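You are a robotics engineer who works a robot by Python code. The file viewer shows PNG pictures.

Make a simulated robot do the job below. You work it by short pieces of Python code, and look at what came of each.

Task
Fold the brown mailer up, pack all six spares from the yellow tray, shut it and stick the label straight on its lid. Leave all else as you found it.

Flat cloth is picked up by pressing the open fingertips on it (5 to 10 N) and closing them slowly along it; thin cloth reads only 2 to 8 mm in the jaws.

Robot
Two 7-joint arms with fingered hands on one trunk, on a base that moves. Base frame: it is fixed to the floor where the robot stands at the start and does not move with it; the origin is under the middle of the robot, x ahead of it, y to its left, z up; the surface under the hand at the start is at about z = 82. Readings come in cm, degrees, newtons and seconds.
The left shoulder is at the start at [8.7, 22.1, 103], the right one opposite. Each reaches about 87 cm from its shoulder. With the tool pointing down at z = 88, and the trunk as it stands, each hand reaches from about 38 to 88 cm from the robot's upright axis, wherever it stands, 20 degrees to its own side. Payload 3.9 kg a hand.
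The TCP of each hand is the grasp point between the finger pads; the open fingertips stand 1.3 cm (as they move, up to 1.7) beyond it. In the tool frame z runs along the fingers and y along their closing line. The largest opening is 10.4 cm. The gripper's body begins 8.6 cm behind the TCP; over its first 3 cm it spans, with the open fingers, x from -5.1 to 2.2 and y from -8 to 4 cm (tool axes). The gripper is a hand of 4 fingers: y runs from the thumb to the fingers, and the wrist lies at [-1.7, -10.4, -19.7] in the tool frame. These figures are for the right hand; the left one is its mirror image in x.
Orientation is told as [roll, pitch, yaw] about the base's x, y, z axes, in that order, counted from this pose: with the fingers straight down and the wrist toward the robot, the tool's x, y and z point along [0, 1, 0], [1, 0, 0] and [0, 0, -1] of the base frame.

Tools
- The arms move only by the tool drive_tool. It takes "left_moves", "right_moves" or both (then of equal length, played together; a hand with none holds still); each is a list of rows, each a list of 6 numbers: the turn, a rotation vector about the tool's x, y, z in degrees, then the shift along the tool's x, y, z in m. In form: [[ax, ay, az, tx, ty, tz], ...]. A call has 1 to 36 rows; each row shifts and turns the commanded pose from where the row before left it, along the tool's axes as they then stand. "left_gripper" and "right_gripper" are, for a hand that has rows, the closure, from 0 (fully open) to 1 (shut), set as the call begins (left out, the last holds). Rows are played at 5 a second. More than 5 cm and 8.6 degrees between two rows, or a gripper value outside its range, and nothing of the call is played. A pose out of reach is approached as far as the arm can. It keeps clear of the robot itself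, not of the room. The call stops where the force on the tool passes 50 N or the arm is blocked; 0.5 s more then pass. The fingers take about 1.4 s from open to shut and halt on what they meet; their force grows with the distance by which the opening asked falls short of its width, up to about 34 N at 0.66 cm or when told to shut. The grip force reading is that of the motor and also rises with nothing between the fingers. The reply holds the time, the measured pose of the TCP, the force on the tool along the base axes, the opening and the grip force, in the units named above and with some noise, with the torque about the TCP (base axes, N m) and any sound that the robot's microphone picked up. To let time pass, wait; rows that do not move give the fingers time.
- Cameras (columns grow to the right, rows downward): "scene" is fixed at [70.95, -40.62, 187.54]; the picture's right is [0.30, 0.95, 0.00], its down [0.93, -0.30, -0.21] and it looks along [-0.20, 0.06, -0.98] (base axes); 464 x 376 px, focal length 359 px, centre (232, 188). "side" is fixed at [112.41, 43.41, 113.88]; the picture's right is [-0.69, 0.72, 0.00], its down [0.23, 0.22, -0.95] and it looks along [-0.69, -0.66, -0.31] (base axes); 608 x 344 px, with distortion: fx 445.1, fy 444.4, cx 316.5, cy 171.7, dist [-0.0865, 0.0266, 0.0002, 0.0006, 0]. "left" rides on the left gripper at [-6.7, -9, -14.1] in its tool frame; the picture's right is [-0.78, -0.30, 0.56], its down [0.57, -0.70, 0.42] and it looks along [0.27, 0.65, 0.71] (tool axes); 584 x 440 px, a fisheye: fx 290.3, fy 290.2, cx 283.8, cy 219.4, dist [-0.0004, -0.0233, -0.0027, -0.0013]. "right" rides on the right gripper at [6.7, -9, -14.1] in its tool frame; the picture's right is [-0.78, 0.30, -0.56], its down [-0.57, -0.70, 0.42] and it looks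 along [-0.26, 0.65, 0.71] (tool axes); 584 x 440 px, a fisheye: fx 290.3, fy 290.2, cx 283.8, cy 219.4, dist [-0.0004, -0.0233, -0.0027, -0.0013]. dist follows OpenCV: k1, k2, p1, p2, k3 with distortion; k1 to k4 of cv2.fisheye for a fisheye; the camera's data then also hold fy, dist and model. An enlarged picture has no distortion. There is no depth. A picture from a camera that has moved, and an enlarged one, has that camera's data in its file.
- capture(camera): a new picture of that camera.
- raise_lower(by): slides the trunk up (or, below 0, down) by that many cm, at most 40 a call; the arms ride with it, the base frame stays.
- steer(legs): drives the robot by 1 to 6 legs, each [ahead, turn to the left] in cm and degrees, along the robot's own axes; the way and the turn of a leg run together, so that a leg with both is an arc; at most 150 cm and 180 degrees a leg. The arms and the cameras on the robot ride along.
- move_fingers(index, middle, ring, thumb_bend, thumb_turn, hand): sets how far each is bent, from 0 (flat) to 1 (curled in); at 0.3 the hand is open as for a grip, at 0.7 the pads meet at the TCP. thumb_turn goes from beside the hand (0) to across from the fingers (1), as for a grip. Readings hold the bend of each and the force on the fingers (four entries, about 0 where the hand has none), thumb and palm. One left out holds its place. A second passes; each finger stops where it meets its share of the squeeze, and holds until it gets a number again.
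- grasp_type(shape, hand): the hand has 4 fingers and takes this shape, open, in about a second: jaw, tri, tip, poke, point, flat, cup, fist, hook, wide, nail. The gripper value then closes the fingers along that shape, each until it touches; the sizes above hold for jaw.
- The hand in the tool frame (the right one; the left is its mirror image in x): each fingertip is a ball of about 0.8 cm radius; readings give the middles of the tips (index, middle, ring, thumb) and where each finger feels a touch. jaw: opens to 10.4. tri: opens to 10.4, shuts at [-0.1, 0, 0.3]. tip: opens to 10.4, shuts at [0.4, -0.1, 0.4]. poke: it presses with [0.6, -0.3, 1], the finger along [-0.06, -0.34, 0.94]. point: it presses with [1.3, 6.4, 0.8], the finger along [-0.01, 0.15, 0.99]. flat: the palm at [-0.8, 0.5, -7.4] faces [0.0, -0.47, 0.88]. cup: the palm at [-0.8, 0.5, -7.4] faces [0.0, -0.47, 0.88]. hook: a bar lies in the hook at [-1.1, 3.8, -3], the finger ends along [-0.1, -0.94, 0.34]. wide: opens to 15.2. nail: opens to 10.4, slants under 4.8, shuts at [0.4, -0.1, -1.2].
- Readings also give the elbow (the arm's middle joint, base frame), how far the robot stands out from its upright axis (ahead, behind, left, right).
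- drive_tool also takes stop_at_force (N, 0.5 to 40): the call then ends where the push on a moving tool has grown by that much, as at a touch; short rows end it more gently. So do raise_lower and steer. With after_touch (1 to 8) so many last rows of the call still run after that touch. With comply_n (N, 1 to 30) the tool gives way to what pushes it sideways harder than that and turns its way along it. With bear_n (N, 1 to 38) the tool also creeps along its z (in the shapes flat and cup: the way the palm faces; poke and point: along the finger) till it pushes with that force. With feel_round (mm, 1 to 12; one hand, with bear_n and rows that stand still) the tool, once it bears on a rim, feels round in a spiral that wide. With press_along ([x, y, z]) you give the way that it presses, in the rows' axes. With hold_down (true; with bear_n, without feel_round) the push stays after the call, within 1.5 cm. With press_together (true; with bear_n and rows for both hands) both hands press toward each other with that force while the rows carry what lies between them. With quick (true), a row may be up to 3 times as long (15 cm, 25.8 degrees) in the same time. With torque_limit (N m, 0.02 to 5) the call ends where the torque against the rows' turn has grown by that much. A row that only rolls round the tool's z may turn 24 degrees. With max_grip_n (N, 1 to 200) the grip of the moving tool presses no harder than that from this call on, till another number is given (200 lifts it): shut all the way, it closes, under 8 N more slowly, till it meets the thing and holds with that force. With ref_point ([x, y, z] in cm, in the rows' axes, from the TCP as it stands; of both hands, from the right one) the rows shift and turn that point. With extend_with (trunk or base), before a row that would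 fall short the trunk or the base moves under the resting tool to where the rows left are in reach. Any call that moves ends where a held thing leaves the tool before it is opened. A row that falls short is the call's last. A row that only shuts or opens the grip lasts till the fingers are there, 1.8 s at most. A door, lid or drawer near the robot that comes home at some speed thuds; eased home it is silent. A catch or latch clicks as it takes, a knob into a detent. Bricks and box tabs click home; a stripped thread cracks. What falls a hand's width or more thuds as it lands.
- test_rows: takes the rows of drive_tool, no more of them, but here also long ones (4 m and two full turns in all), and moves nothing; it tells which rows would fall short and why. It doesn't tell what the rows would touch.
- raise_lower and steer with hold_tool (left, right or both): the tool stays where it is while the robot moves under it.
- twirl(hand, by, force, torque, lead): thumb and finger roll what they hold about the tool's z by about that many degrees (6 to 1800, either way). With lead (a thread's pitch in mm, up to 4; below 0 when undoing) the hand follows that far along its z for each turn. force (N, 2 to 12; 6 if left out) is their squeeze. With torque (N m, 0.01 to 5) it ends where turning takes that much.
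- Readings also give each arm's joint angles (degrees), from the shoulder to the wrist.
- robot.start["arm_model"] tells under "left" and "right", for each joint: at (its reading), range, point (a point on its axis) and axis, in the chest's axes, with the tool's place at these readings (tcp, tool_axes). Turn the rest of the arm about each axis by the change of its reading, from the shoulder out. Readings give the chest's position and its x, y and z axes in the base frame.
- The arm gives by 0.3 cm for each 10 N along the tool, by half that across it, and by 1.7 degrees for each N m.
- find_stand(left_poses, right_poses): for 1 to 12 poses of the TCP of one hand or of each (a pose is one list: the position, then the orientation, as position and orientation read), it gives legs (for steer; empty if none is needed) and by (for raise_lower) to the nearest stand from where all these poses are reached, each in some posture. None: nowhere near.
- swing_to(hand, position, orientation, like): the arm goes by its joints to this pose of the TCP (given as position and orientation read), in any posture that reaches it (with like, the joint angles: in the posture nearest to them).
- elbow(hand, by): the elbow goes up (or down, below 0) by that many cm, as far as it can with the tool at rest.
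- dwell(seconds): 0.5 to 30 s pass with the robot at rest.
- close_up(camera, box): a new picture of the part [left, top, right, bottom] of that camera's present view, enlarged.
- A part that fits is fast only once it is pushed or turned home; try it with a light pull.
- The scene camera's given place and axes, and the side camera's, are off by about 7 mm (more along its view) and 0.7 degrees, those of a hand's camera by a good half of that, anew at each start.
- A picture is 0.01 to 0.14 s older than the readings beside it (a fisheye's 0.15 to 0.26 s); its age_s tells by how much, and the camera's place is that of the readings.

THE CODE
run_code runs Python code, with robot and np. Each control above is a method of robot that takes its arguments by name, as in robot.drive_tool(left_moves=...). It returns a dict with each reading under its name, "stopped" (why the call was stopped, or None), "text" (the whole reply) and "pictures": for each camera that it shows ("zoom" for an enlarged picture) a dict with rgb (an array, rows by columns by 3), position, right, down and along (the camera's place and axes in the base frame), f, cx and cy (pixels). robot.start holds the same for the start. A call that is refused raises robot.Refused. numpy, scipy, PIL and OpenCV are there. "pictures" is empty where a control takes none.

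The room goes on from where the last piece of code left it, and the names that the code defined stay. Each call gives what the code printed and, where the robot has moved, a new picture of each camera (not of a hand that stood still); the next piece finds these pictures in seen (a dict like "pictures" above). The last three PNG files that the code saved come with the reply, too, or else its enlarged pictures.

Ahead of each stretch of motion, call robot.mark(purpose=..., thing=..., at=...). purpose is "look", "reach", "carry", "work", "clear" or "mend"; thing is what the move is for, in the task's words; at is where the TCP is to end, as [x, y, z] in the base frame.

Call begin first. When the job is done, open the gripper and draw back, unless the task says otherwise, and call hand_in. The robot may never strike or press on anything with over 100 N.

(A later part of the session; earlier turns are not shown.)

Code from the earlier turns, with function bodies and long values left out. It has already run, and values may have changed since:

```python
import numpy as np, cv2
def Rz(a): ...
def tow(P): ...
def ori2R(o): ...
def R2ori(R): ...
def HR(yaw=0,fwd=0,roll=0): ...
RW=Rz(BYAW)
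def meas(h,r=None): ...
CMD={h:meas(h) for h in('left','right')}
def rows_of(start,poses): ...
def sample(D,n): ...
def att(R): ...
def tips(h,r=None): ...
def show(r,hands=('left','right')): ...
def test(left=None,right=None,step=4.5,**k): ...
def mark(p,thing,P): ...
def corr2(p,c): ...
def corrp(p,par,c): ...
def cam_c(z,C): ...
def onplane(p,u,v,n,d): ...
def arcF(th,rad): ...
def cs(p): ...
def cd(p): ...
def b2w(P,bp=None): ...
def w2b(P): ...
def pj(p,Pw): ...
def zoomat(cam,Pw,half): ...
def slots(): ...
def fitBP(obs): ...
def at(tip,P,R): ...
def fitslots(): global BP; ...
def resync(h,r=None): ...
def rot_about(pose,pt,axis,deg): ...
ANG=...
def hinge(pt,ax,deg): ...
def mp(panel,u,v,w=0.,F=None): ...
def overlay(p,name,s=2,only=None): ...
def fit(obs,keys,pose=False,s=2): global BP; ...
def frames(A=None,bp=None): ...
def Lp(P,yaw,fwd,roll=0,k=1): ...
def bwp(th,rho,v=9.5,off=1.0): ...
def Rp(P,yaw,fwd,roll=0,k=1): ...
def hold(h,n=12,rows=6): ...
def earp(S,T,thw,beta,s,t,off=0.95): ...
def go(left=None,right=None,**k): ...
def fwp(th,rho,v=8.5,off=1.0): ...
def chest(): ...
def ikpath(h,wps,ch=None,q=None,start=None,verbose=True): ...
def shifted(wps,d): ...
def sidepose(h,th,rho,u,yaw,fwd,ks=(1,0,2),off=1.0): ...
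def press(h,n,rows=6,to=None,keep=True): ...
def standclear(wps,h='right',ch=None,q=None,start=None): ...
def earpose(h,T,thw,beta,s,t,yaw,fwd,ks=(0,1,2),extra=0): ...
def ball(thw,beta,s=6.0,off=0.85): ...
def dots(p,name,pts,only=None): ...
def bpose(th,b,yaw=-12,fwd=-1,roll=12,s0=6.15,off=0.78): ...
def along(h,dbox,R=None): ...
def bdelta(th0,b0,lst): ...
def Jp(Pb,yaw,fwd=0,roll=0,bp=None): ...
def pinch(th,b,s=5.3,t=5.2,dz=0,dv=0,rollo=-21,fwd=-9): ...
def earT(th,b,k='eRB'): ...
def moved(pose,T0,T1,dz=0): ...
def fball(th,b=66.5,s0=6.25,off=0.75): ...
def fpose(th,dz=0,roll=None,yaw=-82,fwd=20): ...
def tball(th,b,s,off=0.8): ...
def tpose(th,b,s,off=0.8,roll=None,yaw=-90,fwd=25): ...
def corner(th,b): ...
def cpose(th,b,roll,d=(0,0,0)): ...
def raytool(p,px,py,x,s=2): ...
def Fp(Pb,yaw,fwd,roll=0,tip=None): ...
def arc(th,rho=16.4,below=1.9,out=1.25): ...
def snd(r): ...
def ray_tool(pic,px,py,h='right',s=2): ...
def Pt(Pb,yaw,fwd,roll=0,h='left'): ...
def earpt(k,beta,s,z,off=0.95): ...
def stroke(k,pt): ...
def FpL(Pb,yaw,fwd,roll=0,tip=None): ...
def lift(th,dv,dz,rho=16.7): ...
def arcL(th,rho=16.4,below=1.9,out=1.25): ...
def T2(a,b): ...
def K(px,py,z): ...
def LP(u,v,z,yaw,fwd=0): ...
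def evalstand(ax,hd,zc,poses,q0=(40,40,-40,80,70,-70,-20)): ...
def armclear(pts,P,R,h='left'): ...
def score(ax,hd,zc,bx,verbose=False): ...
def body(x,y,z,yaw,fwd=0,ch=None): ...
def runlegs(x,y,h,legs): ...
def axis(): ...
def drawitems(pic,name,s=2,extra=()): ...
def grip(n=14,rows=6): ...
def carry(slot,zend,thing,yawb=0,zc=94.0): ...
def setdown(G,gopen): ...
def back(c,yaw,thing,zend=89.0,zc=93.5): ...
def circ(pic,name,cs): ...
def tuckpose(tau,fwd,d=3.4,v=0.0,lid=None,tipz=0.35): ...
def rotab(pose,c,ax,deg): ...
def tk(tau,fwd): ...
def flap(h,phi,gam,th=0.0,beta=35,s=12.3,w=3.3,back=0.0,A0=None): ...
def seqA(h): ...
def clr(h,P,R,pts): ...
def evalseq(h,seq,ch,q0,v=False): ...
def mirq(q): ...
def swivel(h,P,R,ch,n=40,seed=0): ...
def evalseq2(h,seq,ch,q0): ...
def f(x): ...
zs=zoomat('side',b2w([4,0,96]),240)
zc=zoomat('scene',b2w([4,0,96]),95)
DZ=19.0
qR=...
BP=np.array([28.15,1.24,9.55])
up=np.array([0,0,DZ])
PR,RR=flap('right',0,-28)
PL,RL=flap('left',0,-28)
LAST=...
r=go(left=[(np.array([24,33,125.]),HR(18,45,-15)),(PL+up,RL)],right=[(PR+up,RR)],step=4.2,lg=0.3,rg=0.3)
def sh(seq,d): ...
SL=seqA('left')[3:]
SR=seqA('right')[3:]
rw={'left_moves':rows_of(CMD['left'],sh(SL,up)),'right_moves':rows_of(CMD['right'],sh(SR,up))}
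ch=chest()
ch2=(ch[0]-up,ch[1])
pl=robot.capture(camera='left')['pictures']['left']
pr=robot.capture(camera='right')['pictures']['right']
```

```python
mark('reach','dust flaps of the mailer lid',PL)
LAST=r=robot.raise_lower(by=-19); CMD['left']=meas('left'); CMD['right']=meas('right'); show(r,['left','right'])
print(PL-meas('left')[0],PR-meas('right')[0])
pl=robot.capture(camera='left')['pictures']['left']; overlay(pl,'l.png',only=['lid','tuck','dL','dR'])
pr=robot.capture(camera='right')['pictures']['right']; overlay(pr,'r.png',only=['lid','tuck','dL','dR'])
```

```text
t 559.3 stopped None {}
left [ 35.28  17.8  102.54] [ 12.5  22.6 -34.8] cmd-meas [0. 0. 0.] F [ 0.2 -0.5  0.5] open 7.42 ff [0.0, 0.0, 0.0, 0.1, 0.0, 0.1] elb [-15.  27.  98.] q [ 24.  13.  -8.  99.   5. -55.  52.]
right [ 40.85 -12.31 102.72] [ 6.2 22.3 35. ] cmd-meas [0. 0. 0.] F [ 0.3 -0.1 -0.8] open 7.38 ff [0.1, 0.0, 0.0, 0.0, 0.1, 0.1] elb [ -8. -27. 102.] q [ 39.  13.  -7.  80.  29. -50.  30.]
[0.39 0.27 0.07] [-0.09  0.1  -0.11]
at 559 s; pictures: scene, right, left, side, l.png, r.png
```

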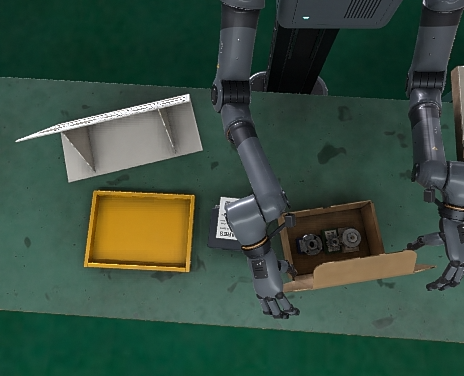

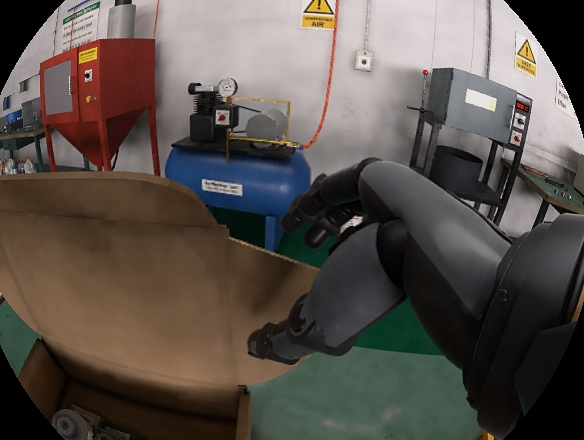

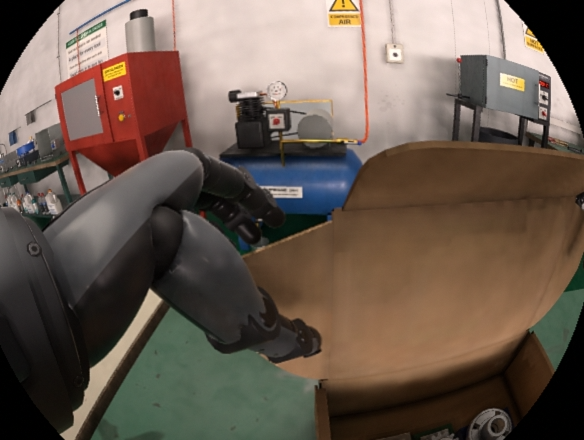

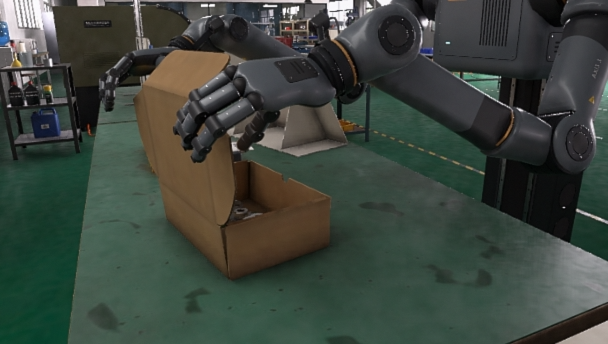

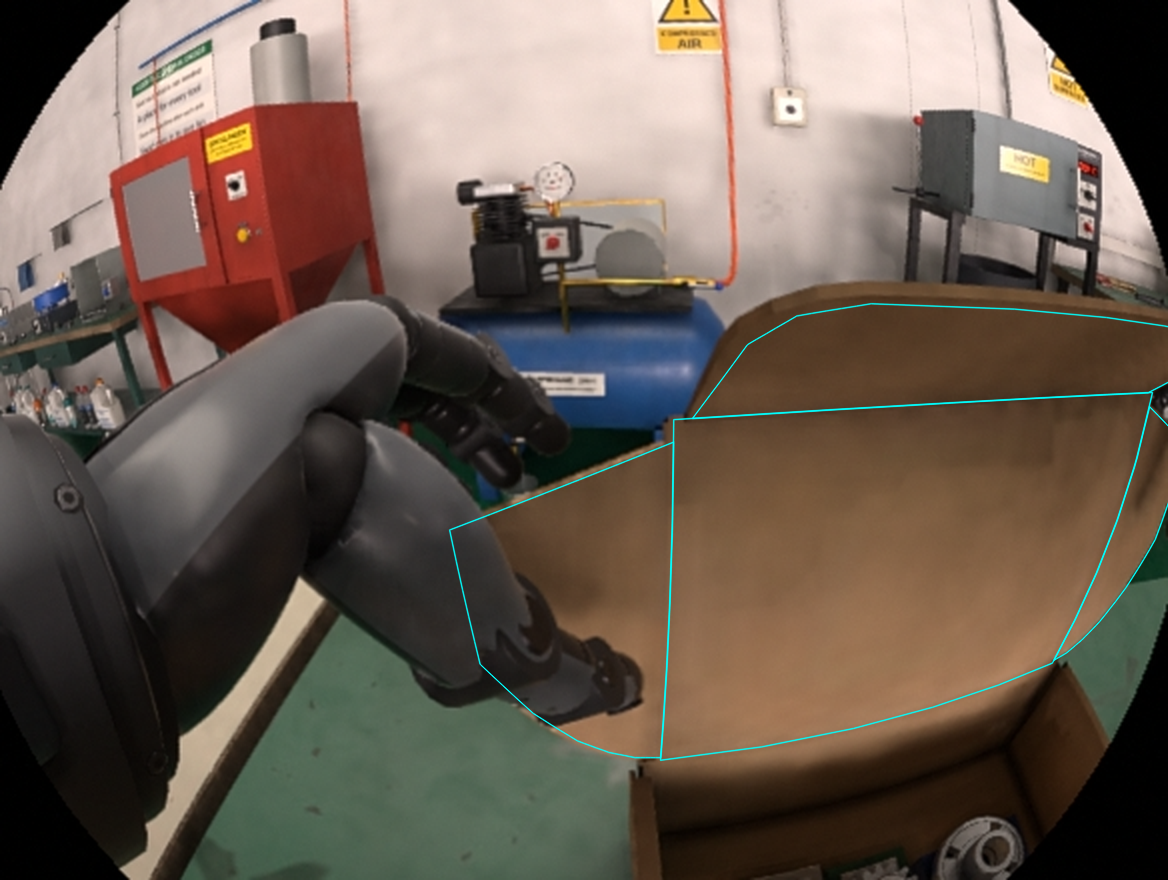

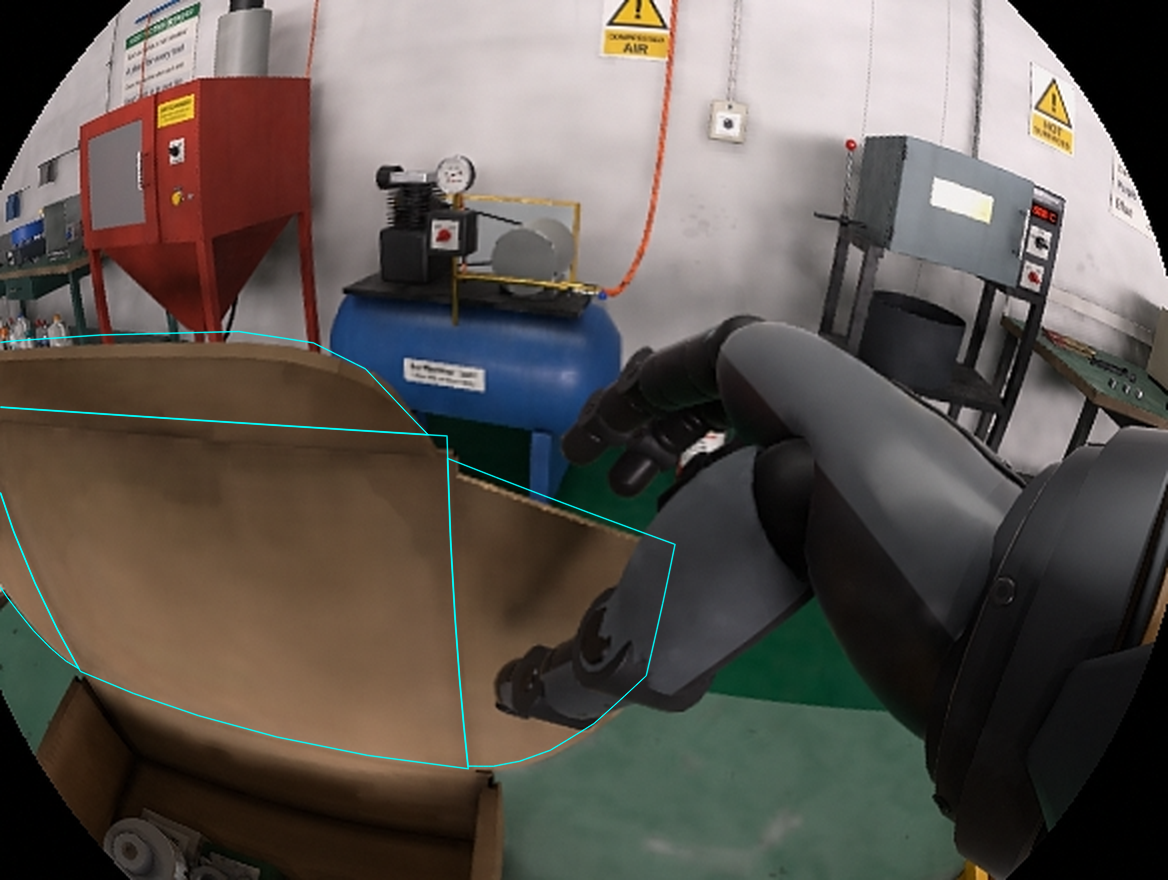

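```python
def grip2(n):
    r=go(left=[CMD['left']],right=[CMD['right']],n=1,lg=1.0,rg=1.0,max_grip_n=n,check=False,quiet=True)
    if min(r['left_gripper_force'],r['right_gripper_force'])<0.8*n or min(r['left_finger forces'][4],r['right_finger forces'][4])<0.5*n:
        r=go(left=[CMD['left']],right=[CMD['right']],n=5,lg=1.0,rg=1.0,max_grip_n=n,check=False,quiet=True)
    return r
def rep2(r):
    show(r,['left','right'])
    for h in ('left','right'):
        Bm=RW@Rz(BP[2]); print(h,'box pos',w2b(meas(h,r)[0]).round(2),'F',(Bm.T@r[h+'_ft_force']).round(1),'T',(Bm.T@r[h+'_torque']).round(2),'tips',r[h+'_fingertips'])
def look(only=('lid','tuck','dL','dR','bw','fw','rL','rR')):
    global zs,zc,pl,pr
    pl=robot.capture(camera='left')['pictures']['left']; overlay(pl,'l.png',only=list(only))
    pr=robot.capture(camera='right')['pictures']['right']; overlay(pr,'r.png',only=list(only))
    zc=zoomat('scene',b2w([2,0,96]),95); overlay(zc,'b.png',only=list(only))
mark('work','dust flaps of the mailer lid',flap('left',98,27)[0])
r=go(left=[(PL,RL)],right=[(PR,RR)],n=1,lg=1.0,rg=1.0,max_grip_n=26,check=False,quiet=True)
r=grip2(26); rep2(r); look()
```

```text
t 562.5 stopped None {}
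left [ 35.85  18.14 102.47] [ 12.4  22.2 -35. ] cmd-meas [0.03 0.09 0.  ] F [-0.2 -1.6  0. ] open 0.0 ff [14.1, 5.0, 2.8, 0.0, 22.7, 0.0] elb [-14.  27.  98.] q [ 25.  14.  -7.  98.   6. -55.  52.]
right [ 40.66 -12.14 102.6 ] [ 6.5 22.5 34.5] cmd-meas [ 0.1  -0.06  0.01] F [-0.6  2.3  0.5] open 0.2 ff [12.1, 4.4, 3.8, 0.1, 20.6, 0.0] elb [ -9. -27. 102.] q [ 39.  13.  -8.  80.  29. -50.  30.]
  > left_mean force: [-0.11, -0.27, 0.08]
  > left_touch: [[-0.72, -0.11, 0.22], [1.03, -0.28, 0.14], [2.89, -0.32, -0.27], [0.18, -0.63, 0.41]]
  > right_mean force: [-0.65, 0.36, 0.15]
  > right_touch: [[0.75, -0.03, 0.09], [-1.12, 0.08, -0.03], [-2.95, -0.14, -0.12], [-0.11, -0.47, 0.37]]
  > left joints allow a turn about the tool's z of: [50.0, -160.0]
  > right joints allow a turn about the tool's z of: [110.0, -70.0]
left box pos [ 10.39  15.39 102.47] F [-0.5 -1.6  0. ] T [-0.03  0.14 -0.09] tips [[-0.71, 0.32, 0.47], [1.02, 0.33, 0.28], [2.99, 0.29, -0.02], [-0.05, -1.05, 0.2]]
right box pos [ 10.11 -15.27 102.6 ] F [-0.2  2.4  0.5] T [-0.02  0.03  0.07] tips [[0.76, 0.49, 0.27], [-1.1, 0.52, 0.2], [-3.02, 0.41, 0.0], [0.02, -1.03, 0.29]]
at 563 s; pictures: scene, right, left, side, l.png, r.png, b.png
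```

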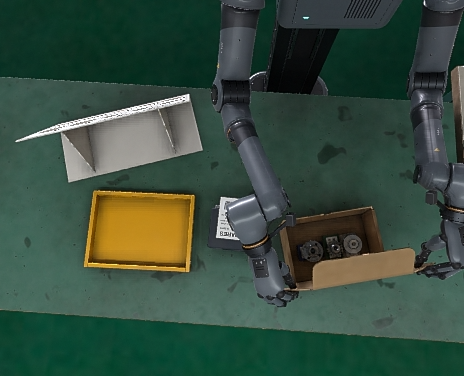

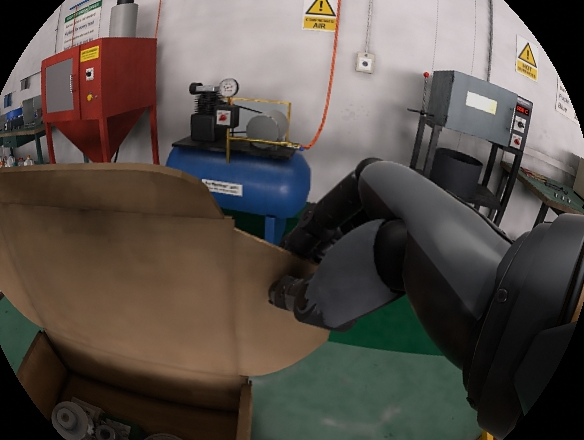

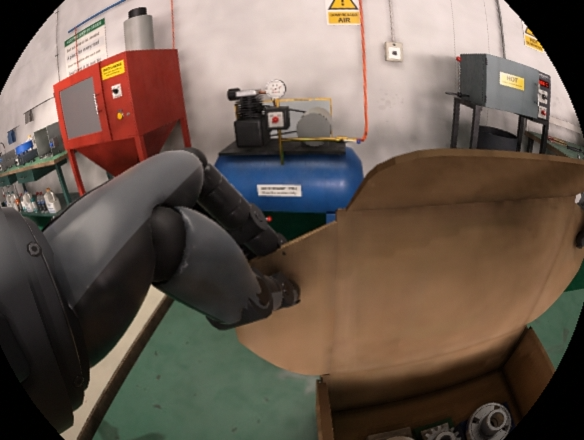

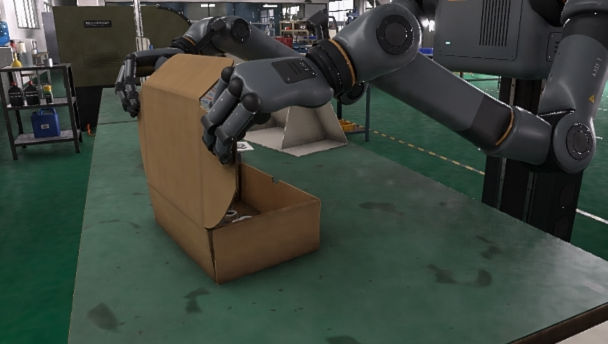

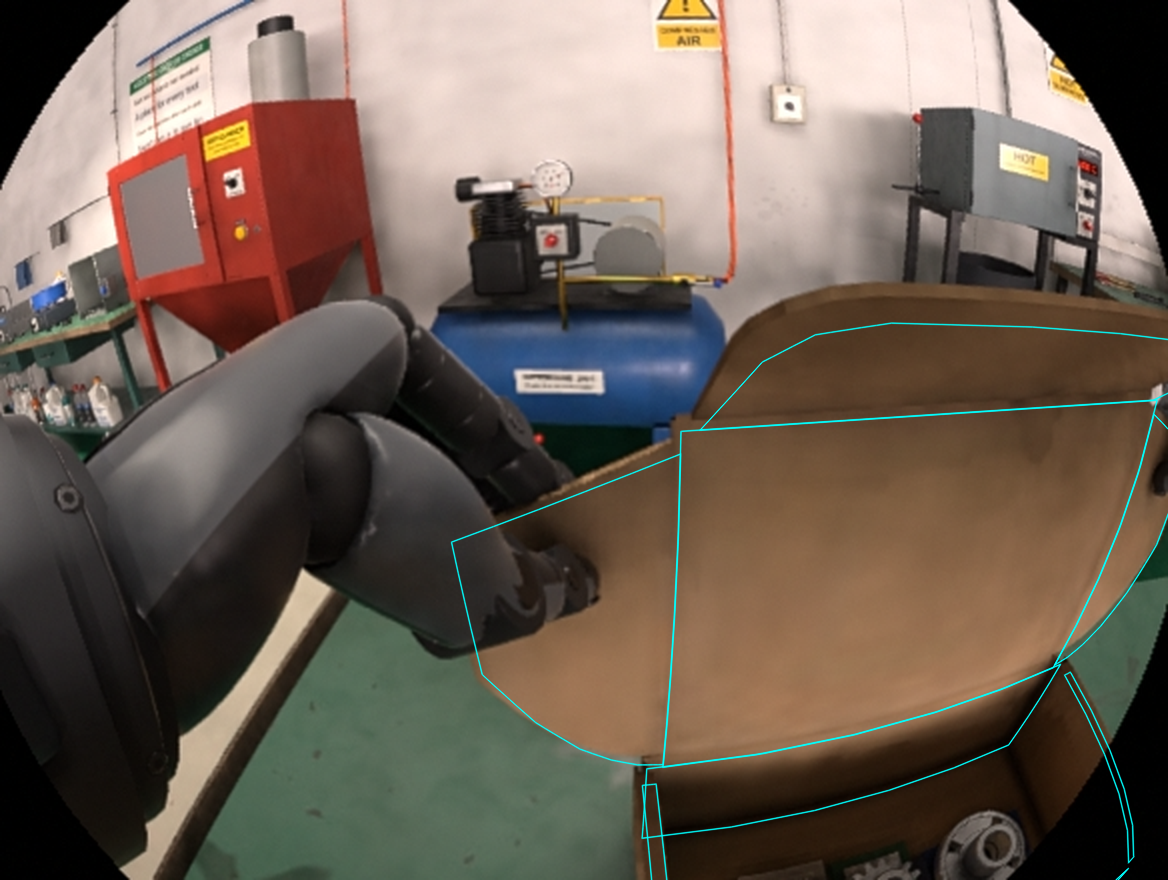

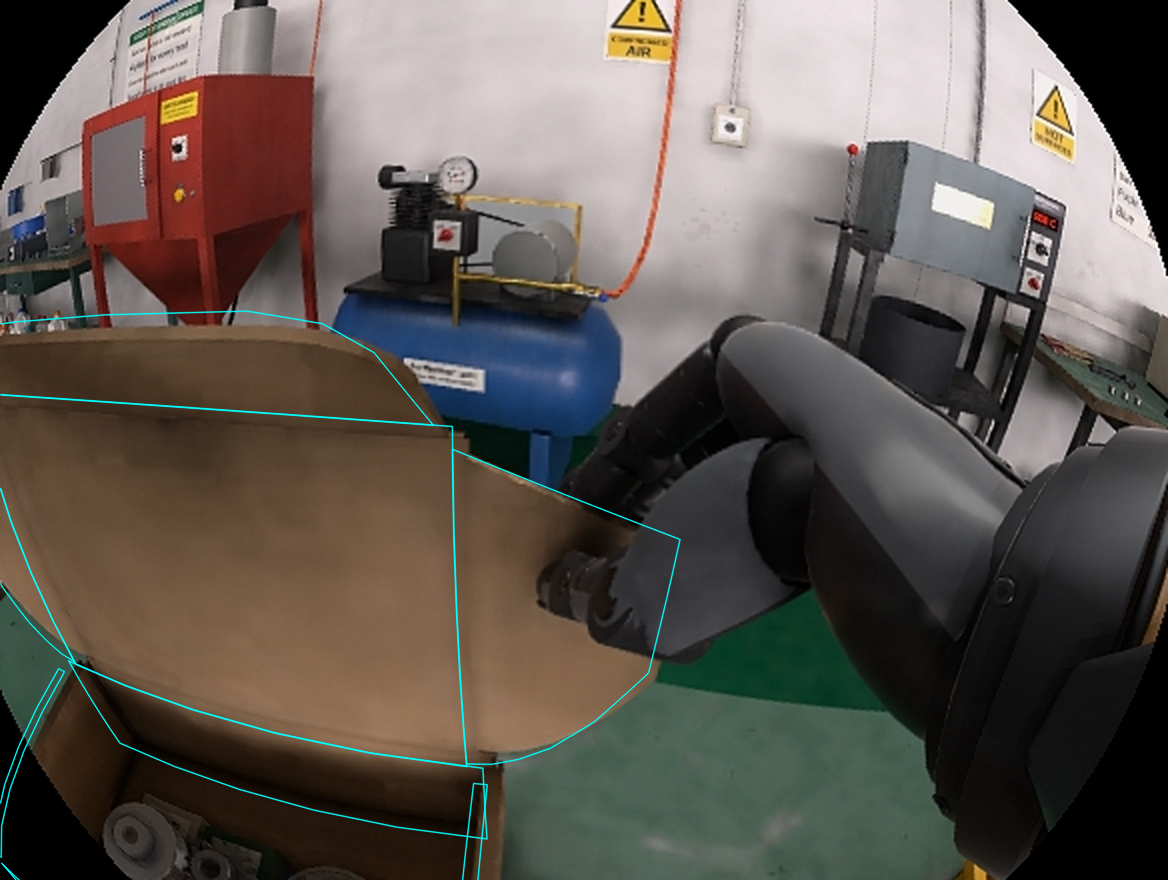

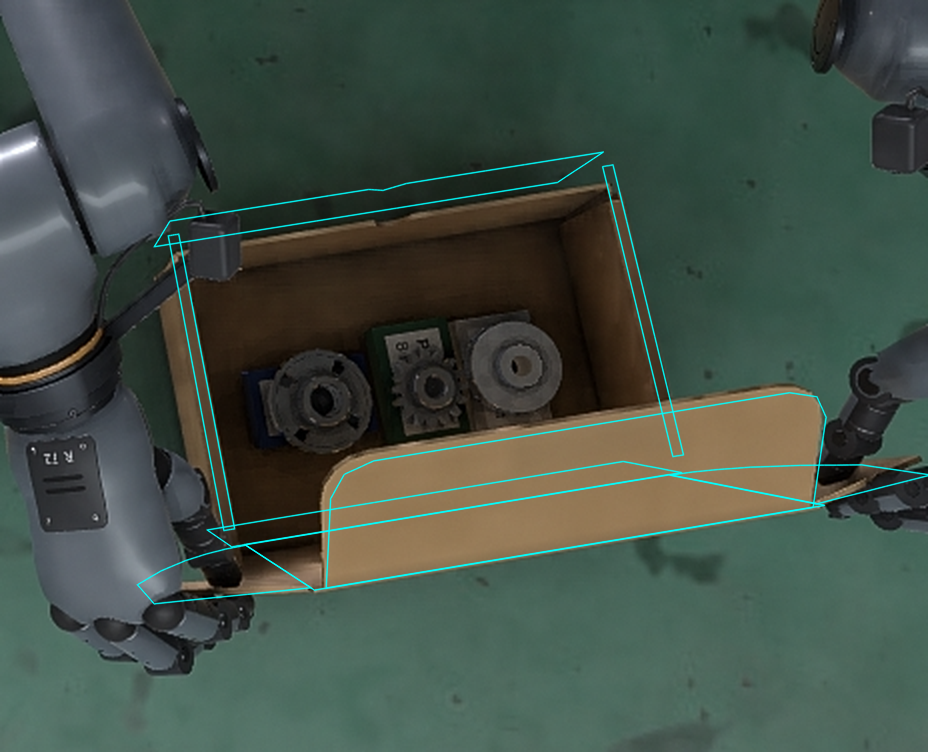

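```python
zs=zoomat('side',b2w([4,0,96]),240); overlay(zs,'a.png',only=['lid','tuck','dL','dR','bw','fw','oL'])
```

```text
at 563 s; pictures: a.png
```

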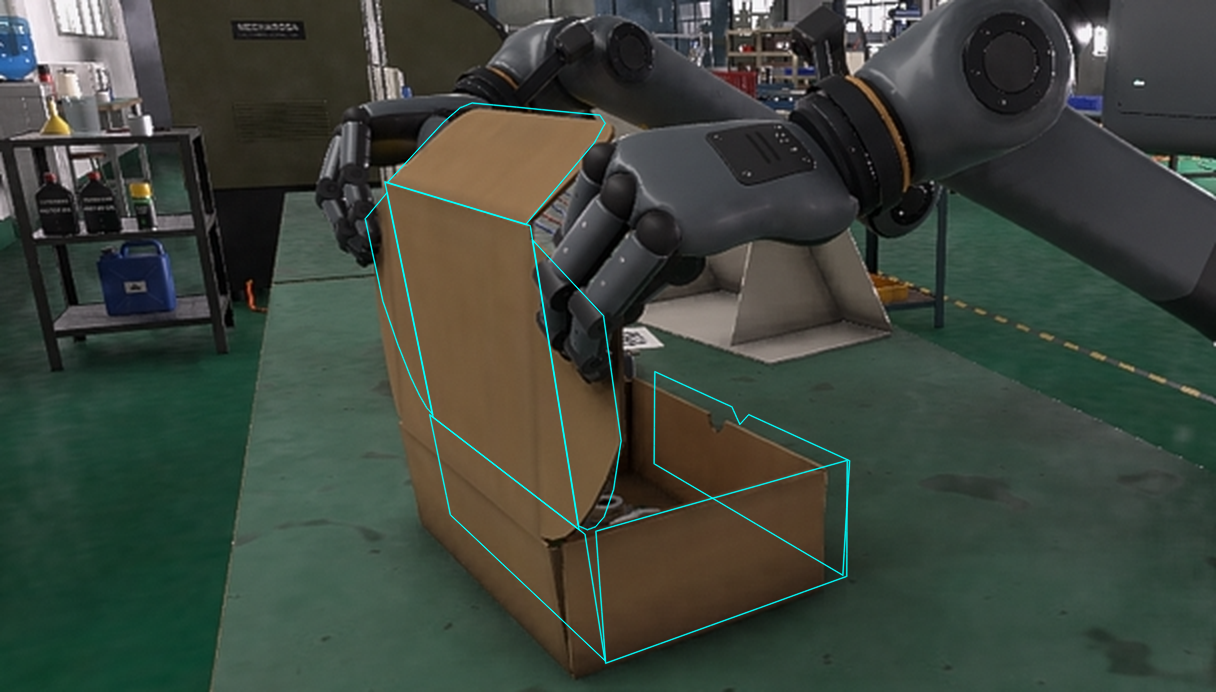

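```python
obs=[(zs,574,678,'base',8.48,12.85),(zs,824,589,'base',-8.48,12.85),(zs,421,523,'base',8.48,-12.85),(zs,635,377,'fw',-16.33,-12.57),(zs,399,422,'bw',16.42,-12.57),(zs,552,545,'bw',16.42,12.57),(zs,826,468,'fw',-16.33,12.57),
(zs,530,224,'lid',32.95,11.84),(zs,387,183,'lid',32.95,-11.84),(zs,619,440,'dL',23.66,18.74),
(zc,921,460,'dL',29.73,18.74),(zc,607,185,'fw',-16.33,12.57),(zc,313,590,'lid',32.95,-11.84),(zc,823,506,'lid',32.95,11.84),(zc,790,384,'tuck',40.2,9.2)]
fit(obs,['bw','lid','tuck','fw','dL'],pose=True); ANG['dR']=ANG['dL']
overlay(zs,'a.png',only=['lid','tuck','dL','dR','bw','fw','oL']); overlay(zc,'b.png',only=['lid','tuck','dL','dR','bw','fw','rL','rR'])
for h,k in (('left','dL'),('right','dR')):
    P,R=meas(h); X=np.linalg.inv(frames()[k])@np.r_[P+R@np.array([0,-0.3,0.25]),1]; print(h,X[0]-16.42,abs(X[1])-11.84,X[2])
```

```text
{'bw': 85.3, 'lid': 7.6, 'tuck': 46.8, 'fw': 84.9, 'dL': 9.2} [30.14  1.61  9.57] res [-0.02 -0.19 -0.22 -0.22  0.01 -0.2  -0.08 -0.12  0.07 -0.13 -0.18 -0.04  0.02 -0.04  0.06  0.04 -0.12 -0.14  0.04  0.05  0.2  -0.07  0.25 -0.11
  0.09 -0.07  0.11 -0.13 -0.17  0.15]
left 12.155719119185719 3.312082466933713 -0.220178583763186
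right 12.297400753050425 3.315831392309528 0.06547588257963355
at 563 s; pictures: a.png, b.png
```

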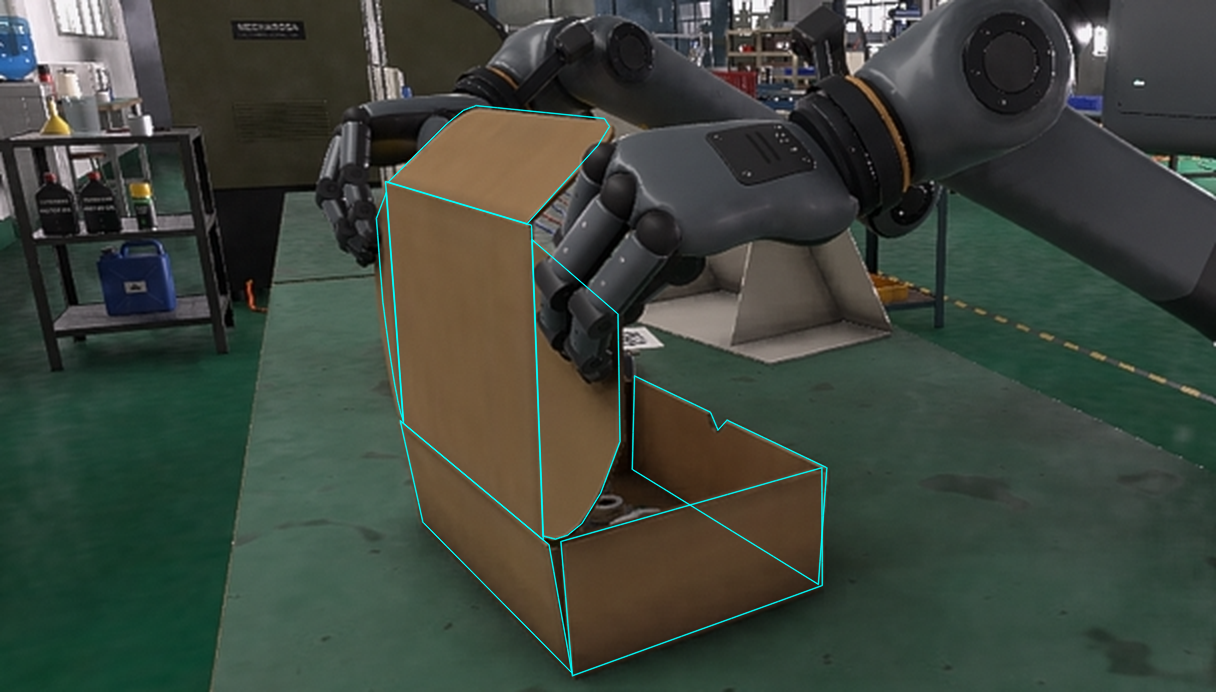

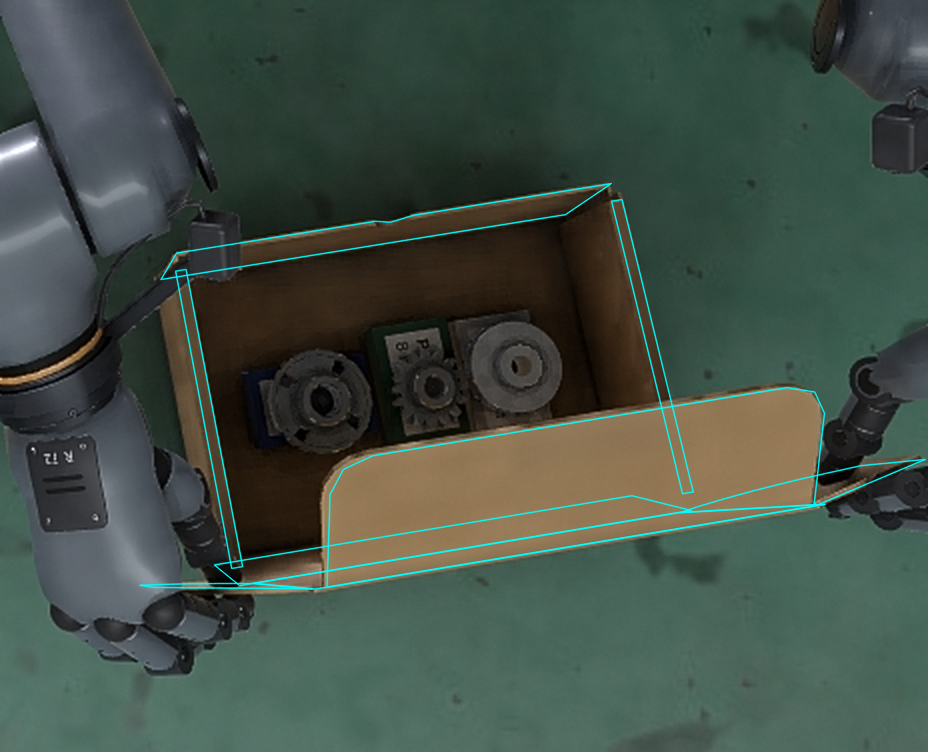

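```python
def flap2(h,phi,lead,gam,th,s=12.22,w=3.3,beta=35):
    Pp,Rp_=flap(h,phi,gam,th=th,s=s,w=w,beta=beta); _,Ro=flap(h,phi+lead,gam,th=th,s=s,w=w,beta=beta); t=np.array([0,-0.3,0.25])
    return (Pp+Rp_@t-Ro@t,Ro)
S1=[(19,4,-17,6),(30,6,-17,4.5),(41,6,-14,3.5),(51,5,-8,3)]
WL=[flap2('left',*a) for a in S1]; WR=[flap2('right',*a) for a in S1]
for P,R in [CMD['left']]+WL: print(w2b(P).round(1),np.round(att(R)),'wrist',w2b(P+R@[1.7,-10.4,-19.7]).round(1),'cam',w2b(P+R@[-6.7,-9,-14]).round(1))
r=go(left=WL,right=WR,n=9); rep2(r); snd(r)
ANG.update(dL=51,dR=51,lid=3); look()
```

```text
[  8.4  15.4 102.5] [ 13.  22. -35.] wrist [ -9.2  24.  113.2] cam [ -5.2  14.6 114.1]
[  7.9  15.2 102.5] [ 32.  18. -35.] wrist [-10.9  18.7 114.1] cam [ -4.3  10.9 114.9]
[  7.6  15.  102.6] [ 46.  17. -35.] wrist [-11.2  14.2 114.6] cam [ -3.    8.1 115.2]
[  7.3  14.6 102.6] [ 57.  13. -34.] wrist [-10.6  11.2 115.6] cam [ -1.5   6.5 116. ]
[  6.9  14.2 102.6] [ 66.   7. -34.] wrist [ -9.7  10.  116.9] cam [ -0.2   6.2 117. ]
t 565.1 stopped None {}
left [ 34.42  16.65 102.46] [ 66.    7.  -33.4] cmd-meas [0.2  0.15 0.13] F [ 1.6 -0.1 -1.1] open 0.0 ff [11.3, 7.1, 5.6, 0.0, 24.0, 0.0] elb [ -9.  24. 102.] q [ 38.  12. -24.  86. -21. -92. 105.]
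right [ 39.19 -11.15 102.7 ] [-46.7   7.6  33.7] cmd-meas [ 0.16 -0.11 -0.11] F [-1.   0.9  2.5] open 0.02 ff [9.8, 6.9, 5.6, 0.0, 23.2, 0.1] elb [ -7. -25. 104.] q [ 45.  13. -28.  78.  -9. -77.  98.]
  > left_touch: [[-0.78, -0.3, 0.31], [1.06, -0.15, 0.29], [2.98, -0.16, -0.18], [0.15, -0.59, 0.25]]
  > right_touch: [[0.68, -0.16, 0.23], [-1.19, -0.13, 0.11], [-2.98, 0.11, -0.09], [0.04, -0.45, 0.33]]
  > left joints allow a turn about the tool's z of: [120.0, -100.0]
  > right joints allow a turn about the tool's z of: [80.0, -90.0]
t 565.1 stopped None {}
left [ 34.42  16.65 102.46] [ 66.    7.  -33.4] cmd-meas [0.2  0.15 0.13] F [ 1.6 -0.1 -1.1] open 0.0 ff [11.3, 7.1, 5.6, 0.0, 24.0, 0.0] elb [ -9.  24. 102.] q [ 38.  12. -24.  86. -21. -92. 105.]
right [ 39.19 -11.15 102.7 ] [-46.7   7.6  33.7] cmd-meas [ 0.16 -0.11 -0.11] F [-1.   0.9  2.5] open 0.02 ff [9.8, 6.9, 5.6, 0.0, 23.2, 0.1] elb [ -7. -25. 104.] q [ 45.  13. -28.  78.  -9. -77.  98.]
  > left_touch: [[-0.78, -0.3, 0.31], [1.06, -0.15, 0.29], [2.98, -0.16, -0.18], [0.15, -0.59, 0.25]]
  > right_touch: [[0.68, -0.16, 0.23], [-1.19, -0.13, 0.11], [-2.98, 0.11, -0.09], [0.04, -0.45, 0.33]]
  > left joints allow a turn about the tool's z of: [120.0, -100.0]
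  > right joints allow a turn about the tool's z of: [80.0, -90.0]
left box pos [  6.73  14.12 102.46] F [ 1.6 -0.4 -1.1] T [ 0.15  0.02 -0.14] tips [[-0.77, 0.15, 0.27], [1.02, 0.33, 0.28], [2.99, 0.4, 0.01], [0.12, -1.06, 0.25]]
right box pos [  6.81 -14.09 102.7 ] F [-0.9  1.1  2.5] T [-0.06  0.01  0.18] tips [[0.63, 0.29, 0.36], [-1.1, 0.52, 0.2], [-2.99, 0.59, 0.0], [-0.17, -1.03, 0.15]]
[]
at 565 s; pictures: scene, right, left, side, l.png, r.png, b.png
```

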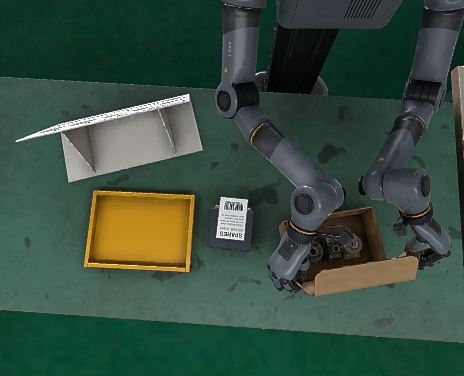

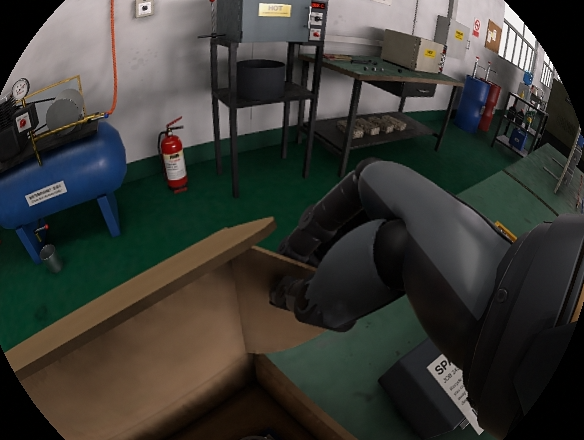

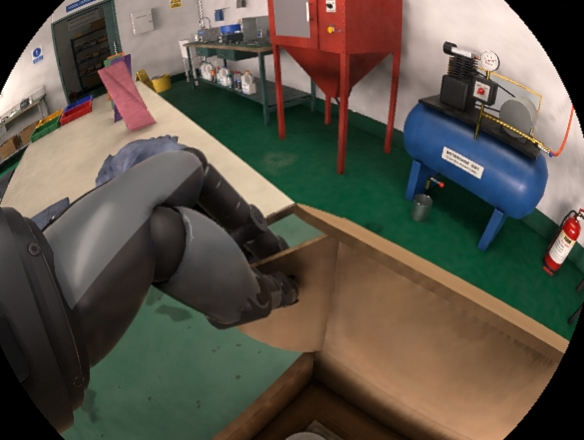

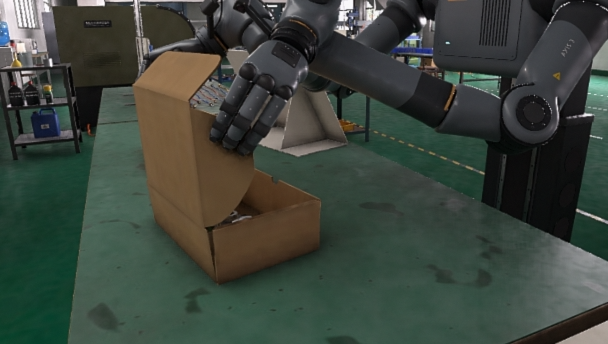

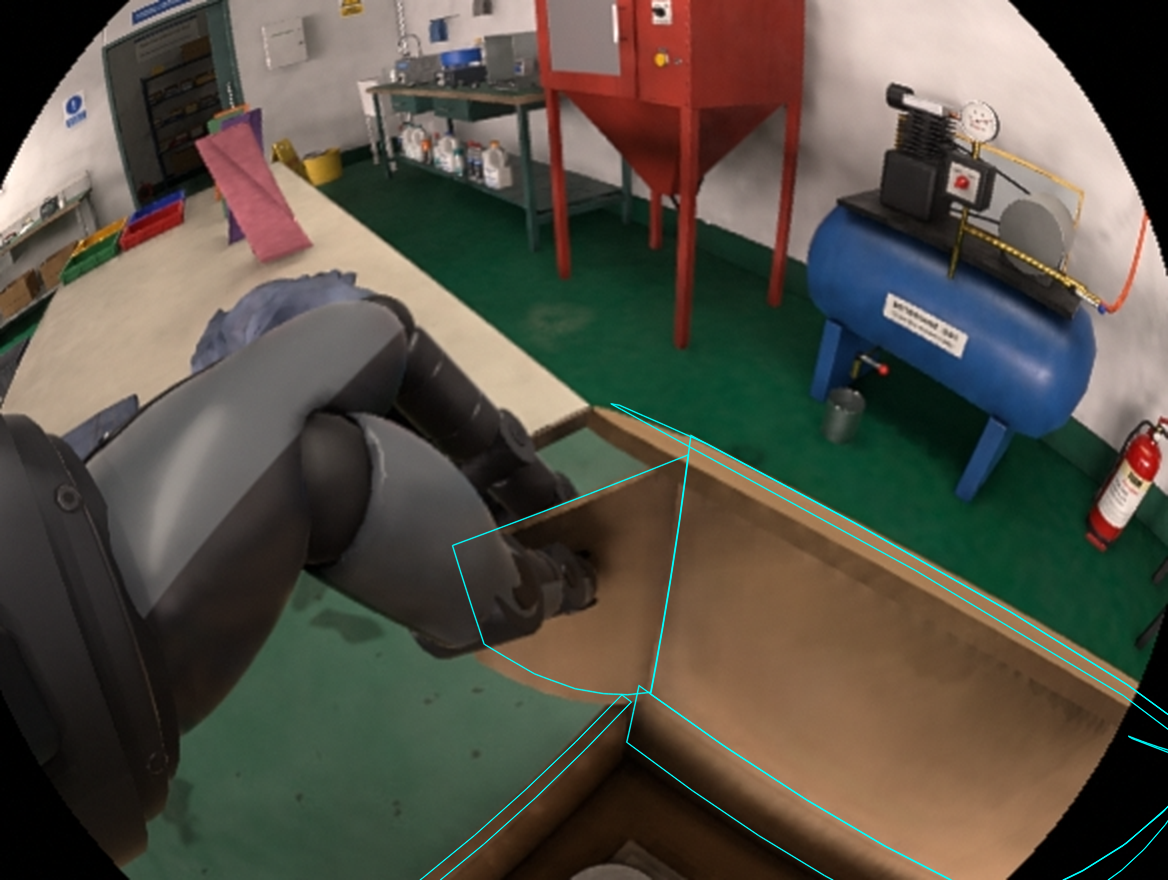

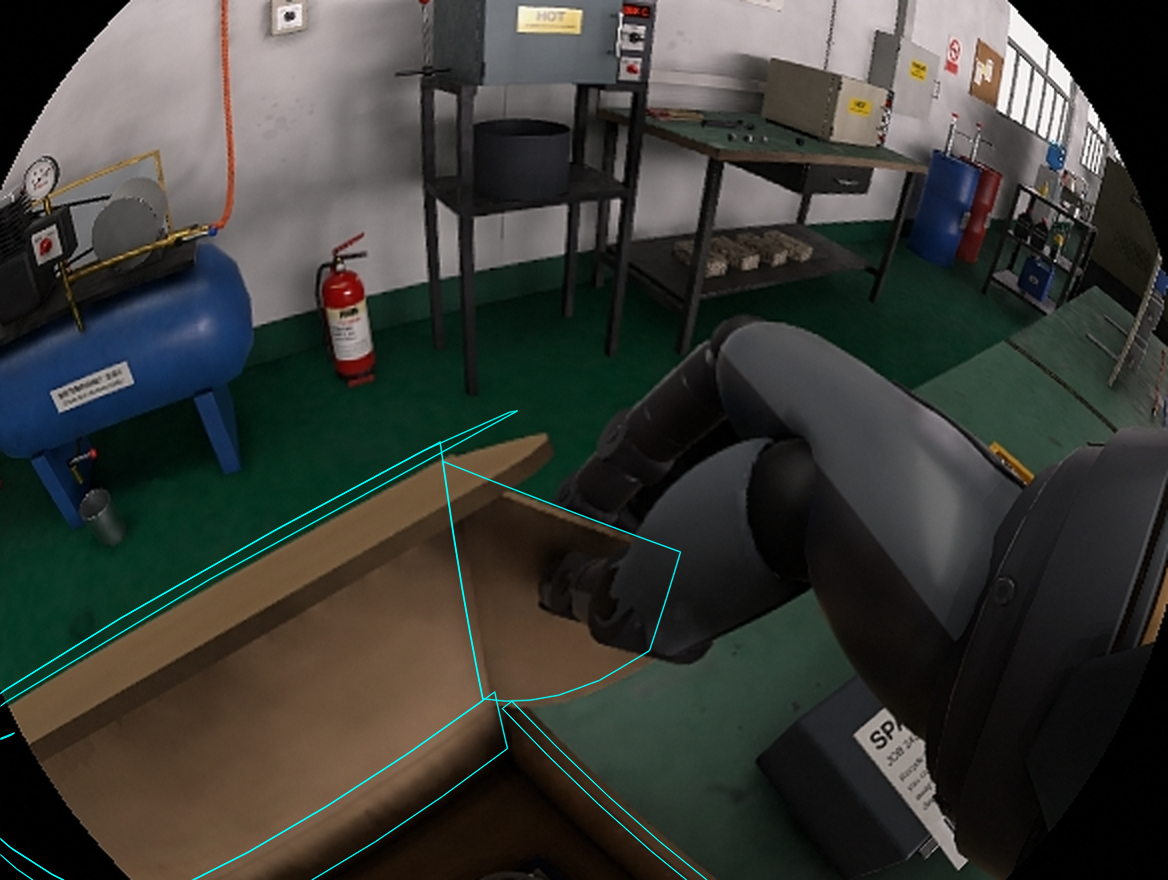

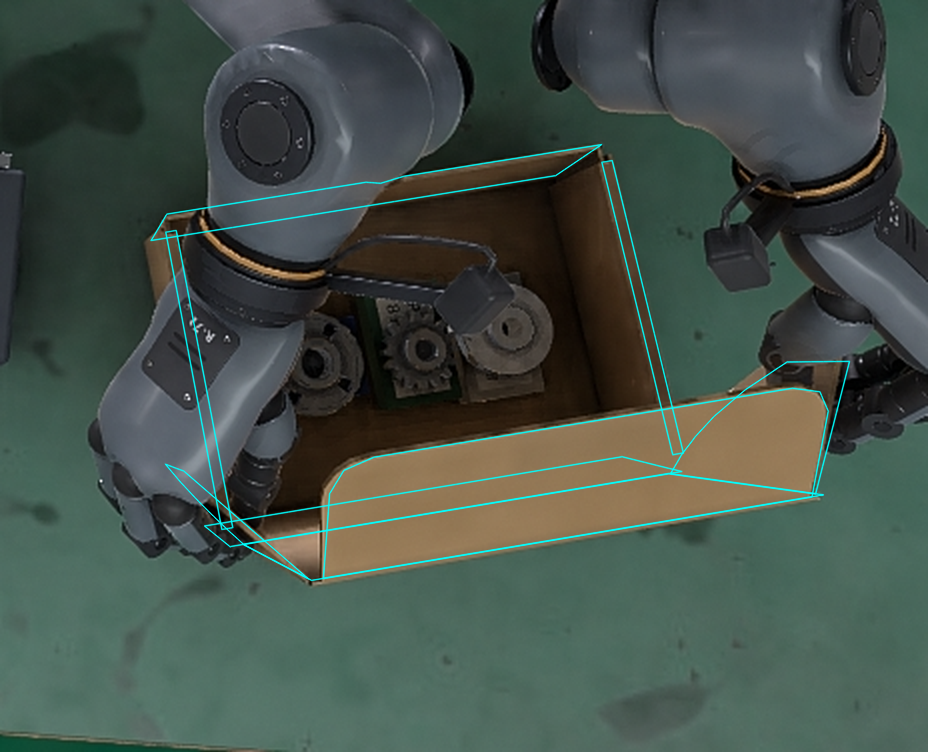

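```python
S2=[(66,3,5,3),(80,2,17,3),(90,1,24,3),(99,0,29,3)]
WL=[flap2('left',*a) for a in S2]; WR=[flap2('right',*a) for a in S2]
for P,R in [CMD['left']]+WL: print(w2b(P).round(1),np.round(att(R)),'wrist',w2b(P+R@[1.7,-10.4,-19.7]).round(1),'cam',w2b(P+R@[-6.7,-9,-14]).round(1))
WL2=[flap2('left',99,0,29,t) for t in (13,23,33,43,50)]; WR2=[flap2('right',99,0,29,t) for t in (13,23,33,43,50)]
print(robot.test_rows(left_moves=rows_of(CMD['left'],WL+WL2),right_moves=rows_of(CMD['right'],WR+WR2))['text'])
evalseq('right',WR+WR2,chest(),LAST['right_joint angles'],v=True); evalseq('left',WL+WL2,chest(),LAST['left_joint angles'],v=True)
```

```text
[  6.9  14.2 102.6] [ 66.   7. -34.] wrist [ -9.7  10.  116.9] cam [ -0.2   6.2 117. ]
[  6.5  13.5 102.5] [ 79.  -6. -33.] wrist [ -8.4  10.2 118.8] cam [  1.4   7.4 118.6]
[  6.2  12.8 102.5] [ 92. -17. -33.] wrist [ -7.7  10.6 119.9] cam [  2.4   8.8 119.6]
[  6.1  12.2 102.5] [101. -24. -33.] wrist [ -7.5  10.5 120.1] cam [  2.7   9.6 119.9]
[  6.1  11.7 102.4] [108. -29. -33.] wrist [ -7.4   9.9 120.1] cam [  2.8  10.  120. ]
every row is in reach
left fingertips at the last pose, as now bent (base frame): [[75.1, -0.8, 97.0], [74.9, -0.8, 95.2], [74.3, -0.7, 93.4], [74.2, -1.8, 96.5]]
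right fingertips at the last pose, as now bent (base frame): [[71.7, -24.1, 96.8], [71.4, -24.0, 95.0], [71.0, -23.9, 93.1], [71.2, -22.8, 96.2]]
[ 48.   9. -24.  75.  -4. -84. 101.] 0.0 0 elb [ -5. -23. 105.] clr 7.7
[ 50.   6. -19.  73.  -2. -88. 107.] 0.0 0 elb [ -5. -22. 106.] clr 9.2
[ 50.   4. -17.  73.  -2. -89. 112.] 0.0 0 elb [ -5. -21. 106.] clr 10.1
[ 50.   2. -16.  72.  -3. -90. 118.] 0.0 0 elb [ -5. -20. 106.] clr 10.9
[ 38.   3. -19.  85.  -9. -83. 121.] 0.0 0 elb [ -9. -21. 101.] clr 10.3
[ 28.   4. -22.  93. -16. -73. 125.] 0.0 0 elb [-14. -23.  98.] clr 9.9
[ 18.   5. -25.  96. -26. -59. 133.] 0.0 0 elb [-18. -24.  96.] clr 10.1
[ 11.   5. -26.  94. -40. -44. 145.] 0.0 0 elb [-22. -24.  94.] clr 11.3
[  6.   3. -23.  90. -57. -32. 159.] 0.0 0 elb [-24. -24.  94.] clr 12.9
[ 40.   8. -18.  84. -18. -96. 109.] 0.0 0 elb [ -8.  22. 102.] clr 47.4
[ 42.   4. -14.  83. -16. -99. 115.] 0.0 0 elb [ -8.  20. 102.] clr 47.5
[  42.    2.  -11.   83.  -16. -100.  121.] 0.0 0 elb [ -8.  19. 102.] clr 47.1
[  43.   -0.  -10.   82.  -17. -100.  127.] 0.0 0 elb [ -8.  18. 103.] clr 46.4
[ 32.  -0. -16.  92. -24. -93. 130.] 0.0 0 elb [-12.  19.  99.] clr 44.8
[ 22.   1. -21.  98. -32. -83. 137.] 0.0 0 elb [-16.  20.  96.] clr 42.7
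[ 14.   4. -27. 100. -42. -73. 147.] 0.0 0 elb [-20.  22.  95.] clr 40.9
[  8.   7. -30.  98. -54. -63. 162.] 0.0 0 elb [-23.  23.  94.] clr 40.3
[  1.   1. -25.  93. -72. -51. 171.] 0.0 0 elb [-26.  20.  93.] clr 40.5
at 565 s; pictures: scene, side
```

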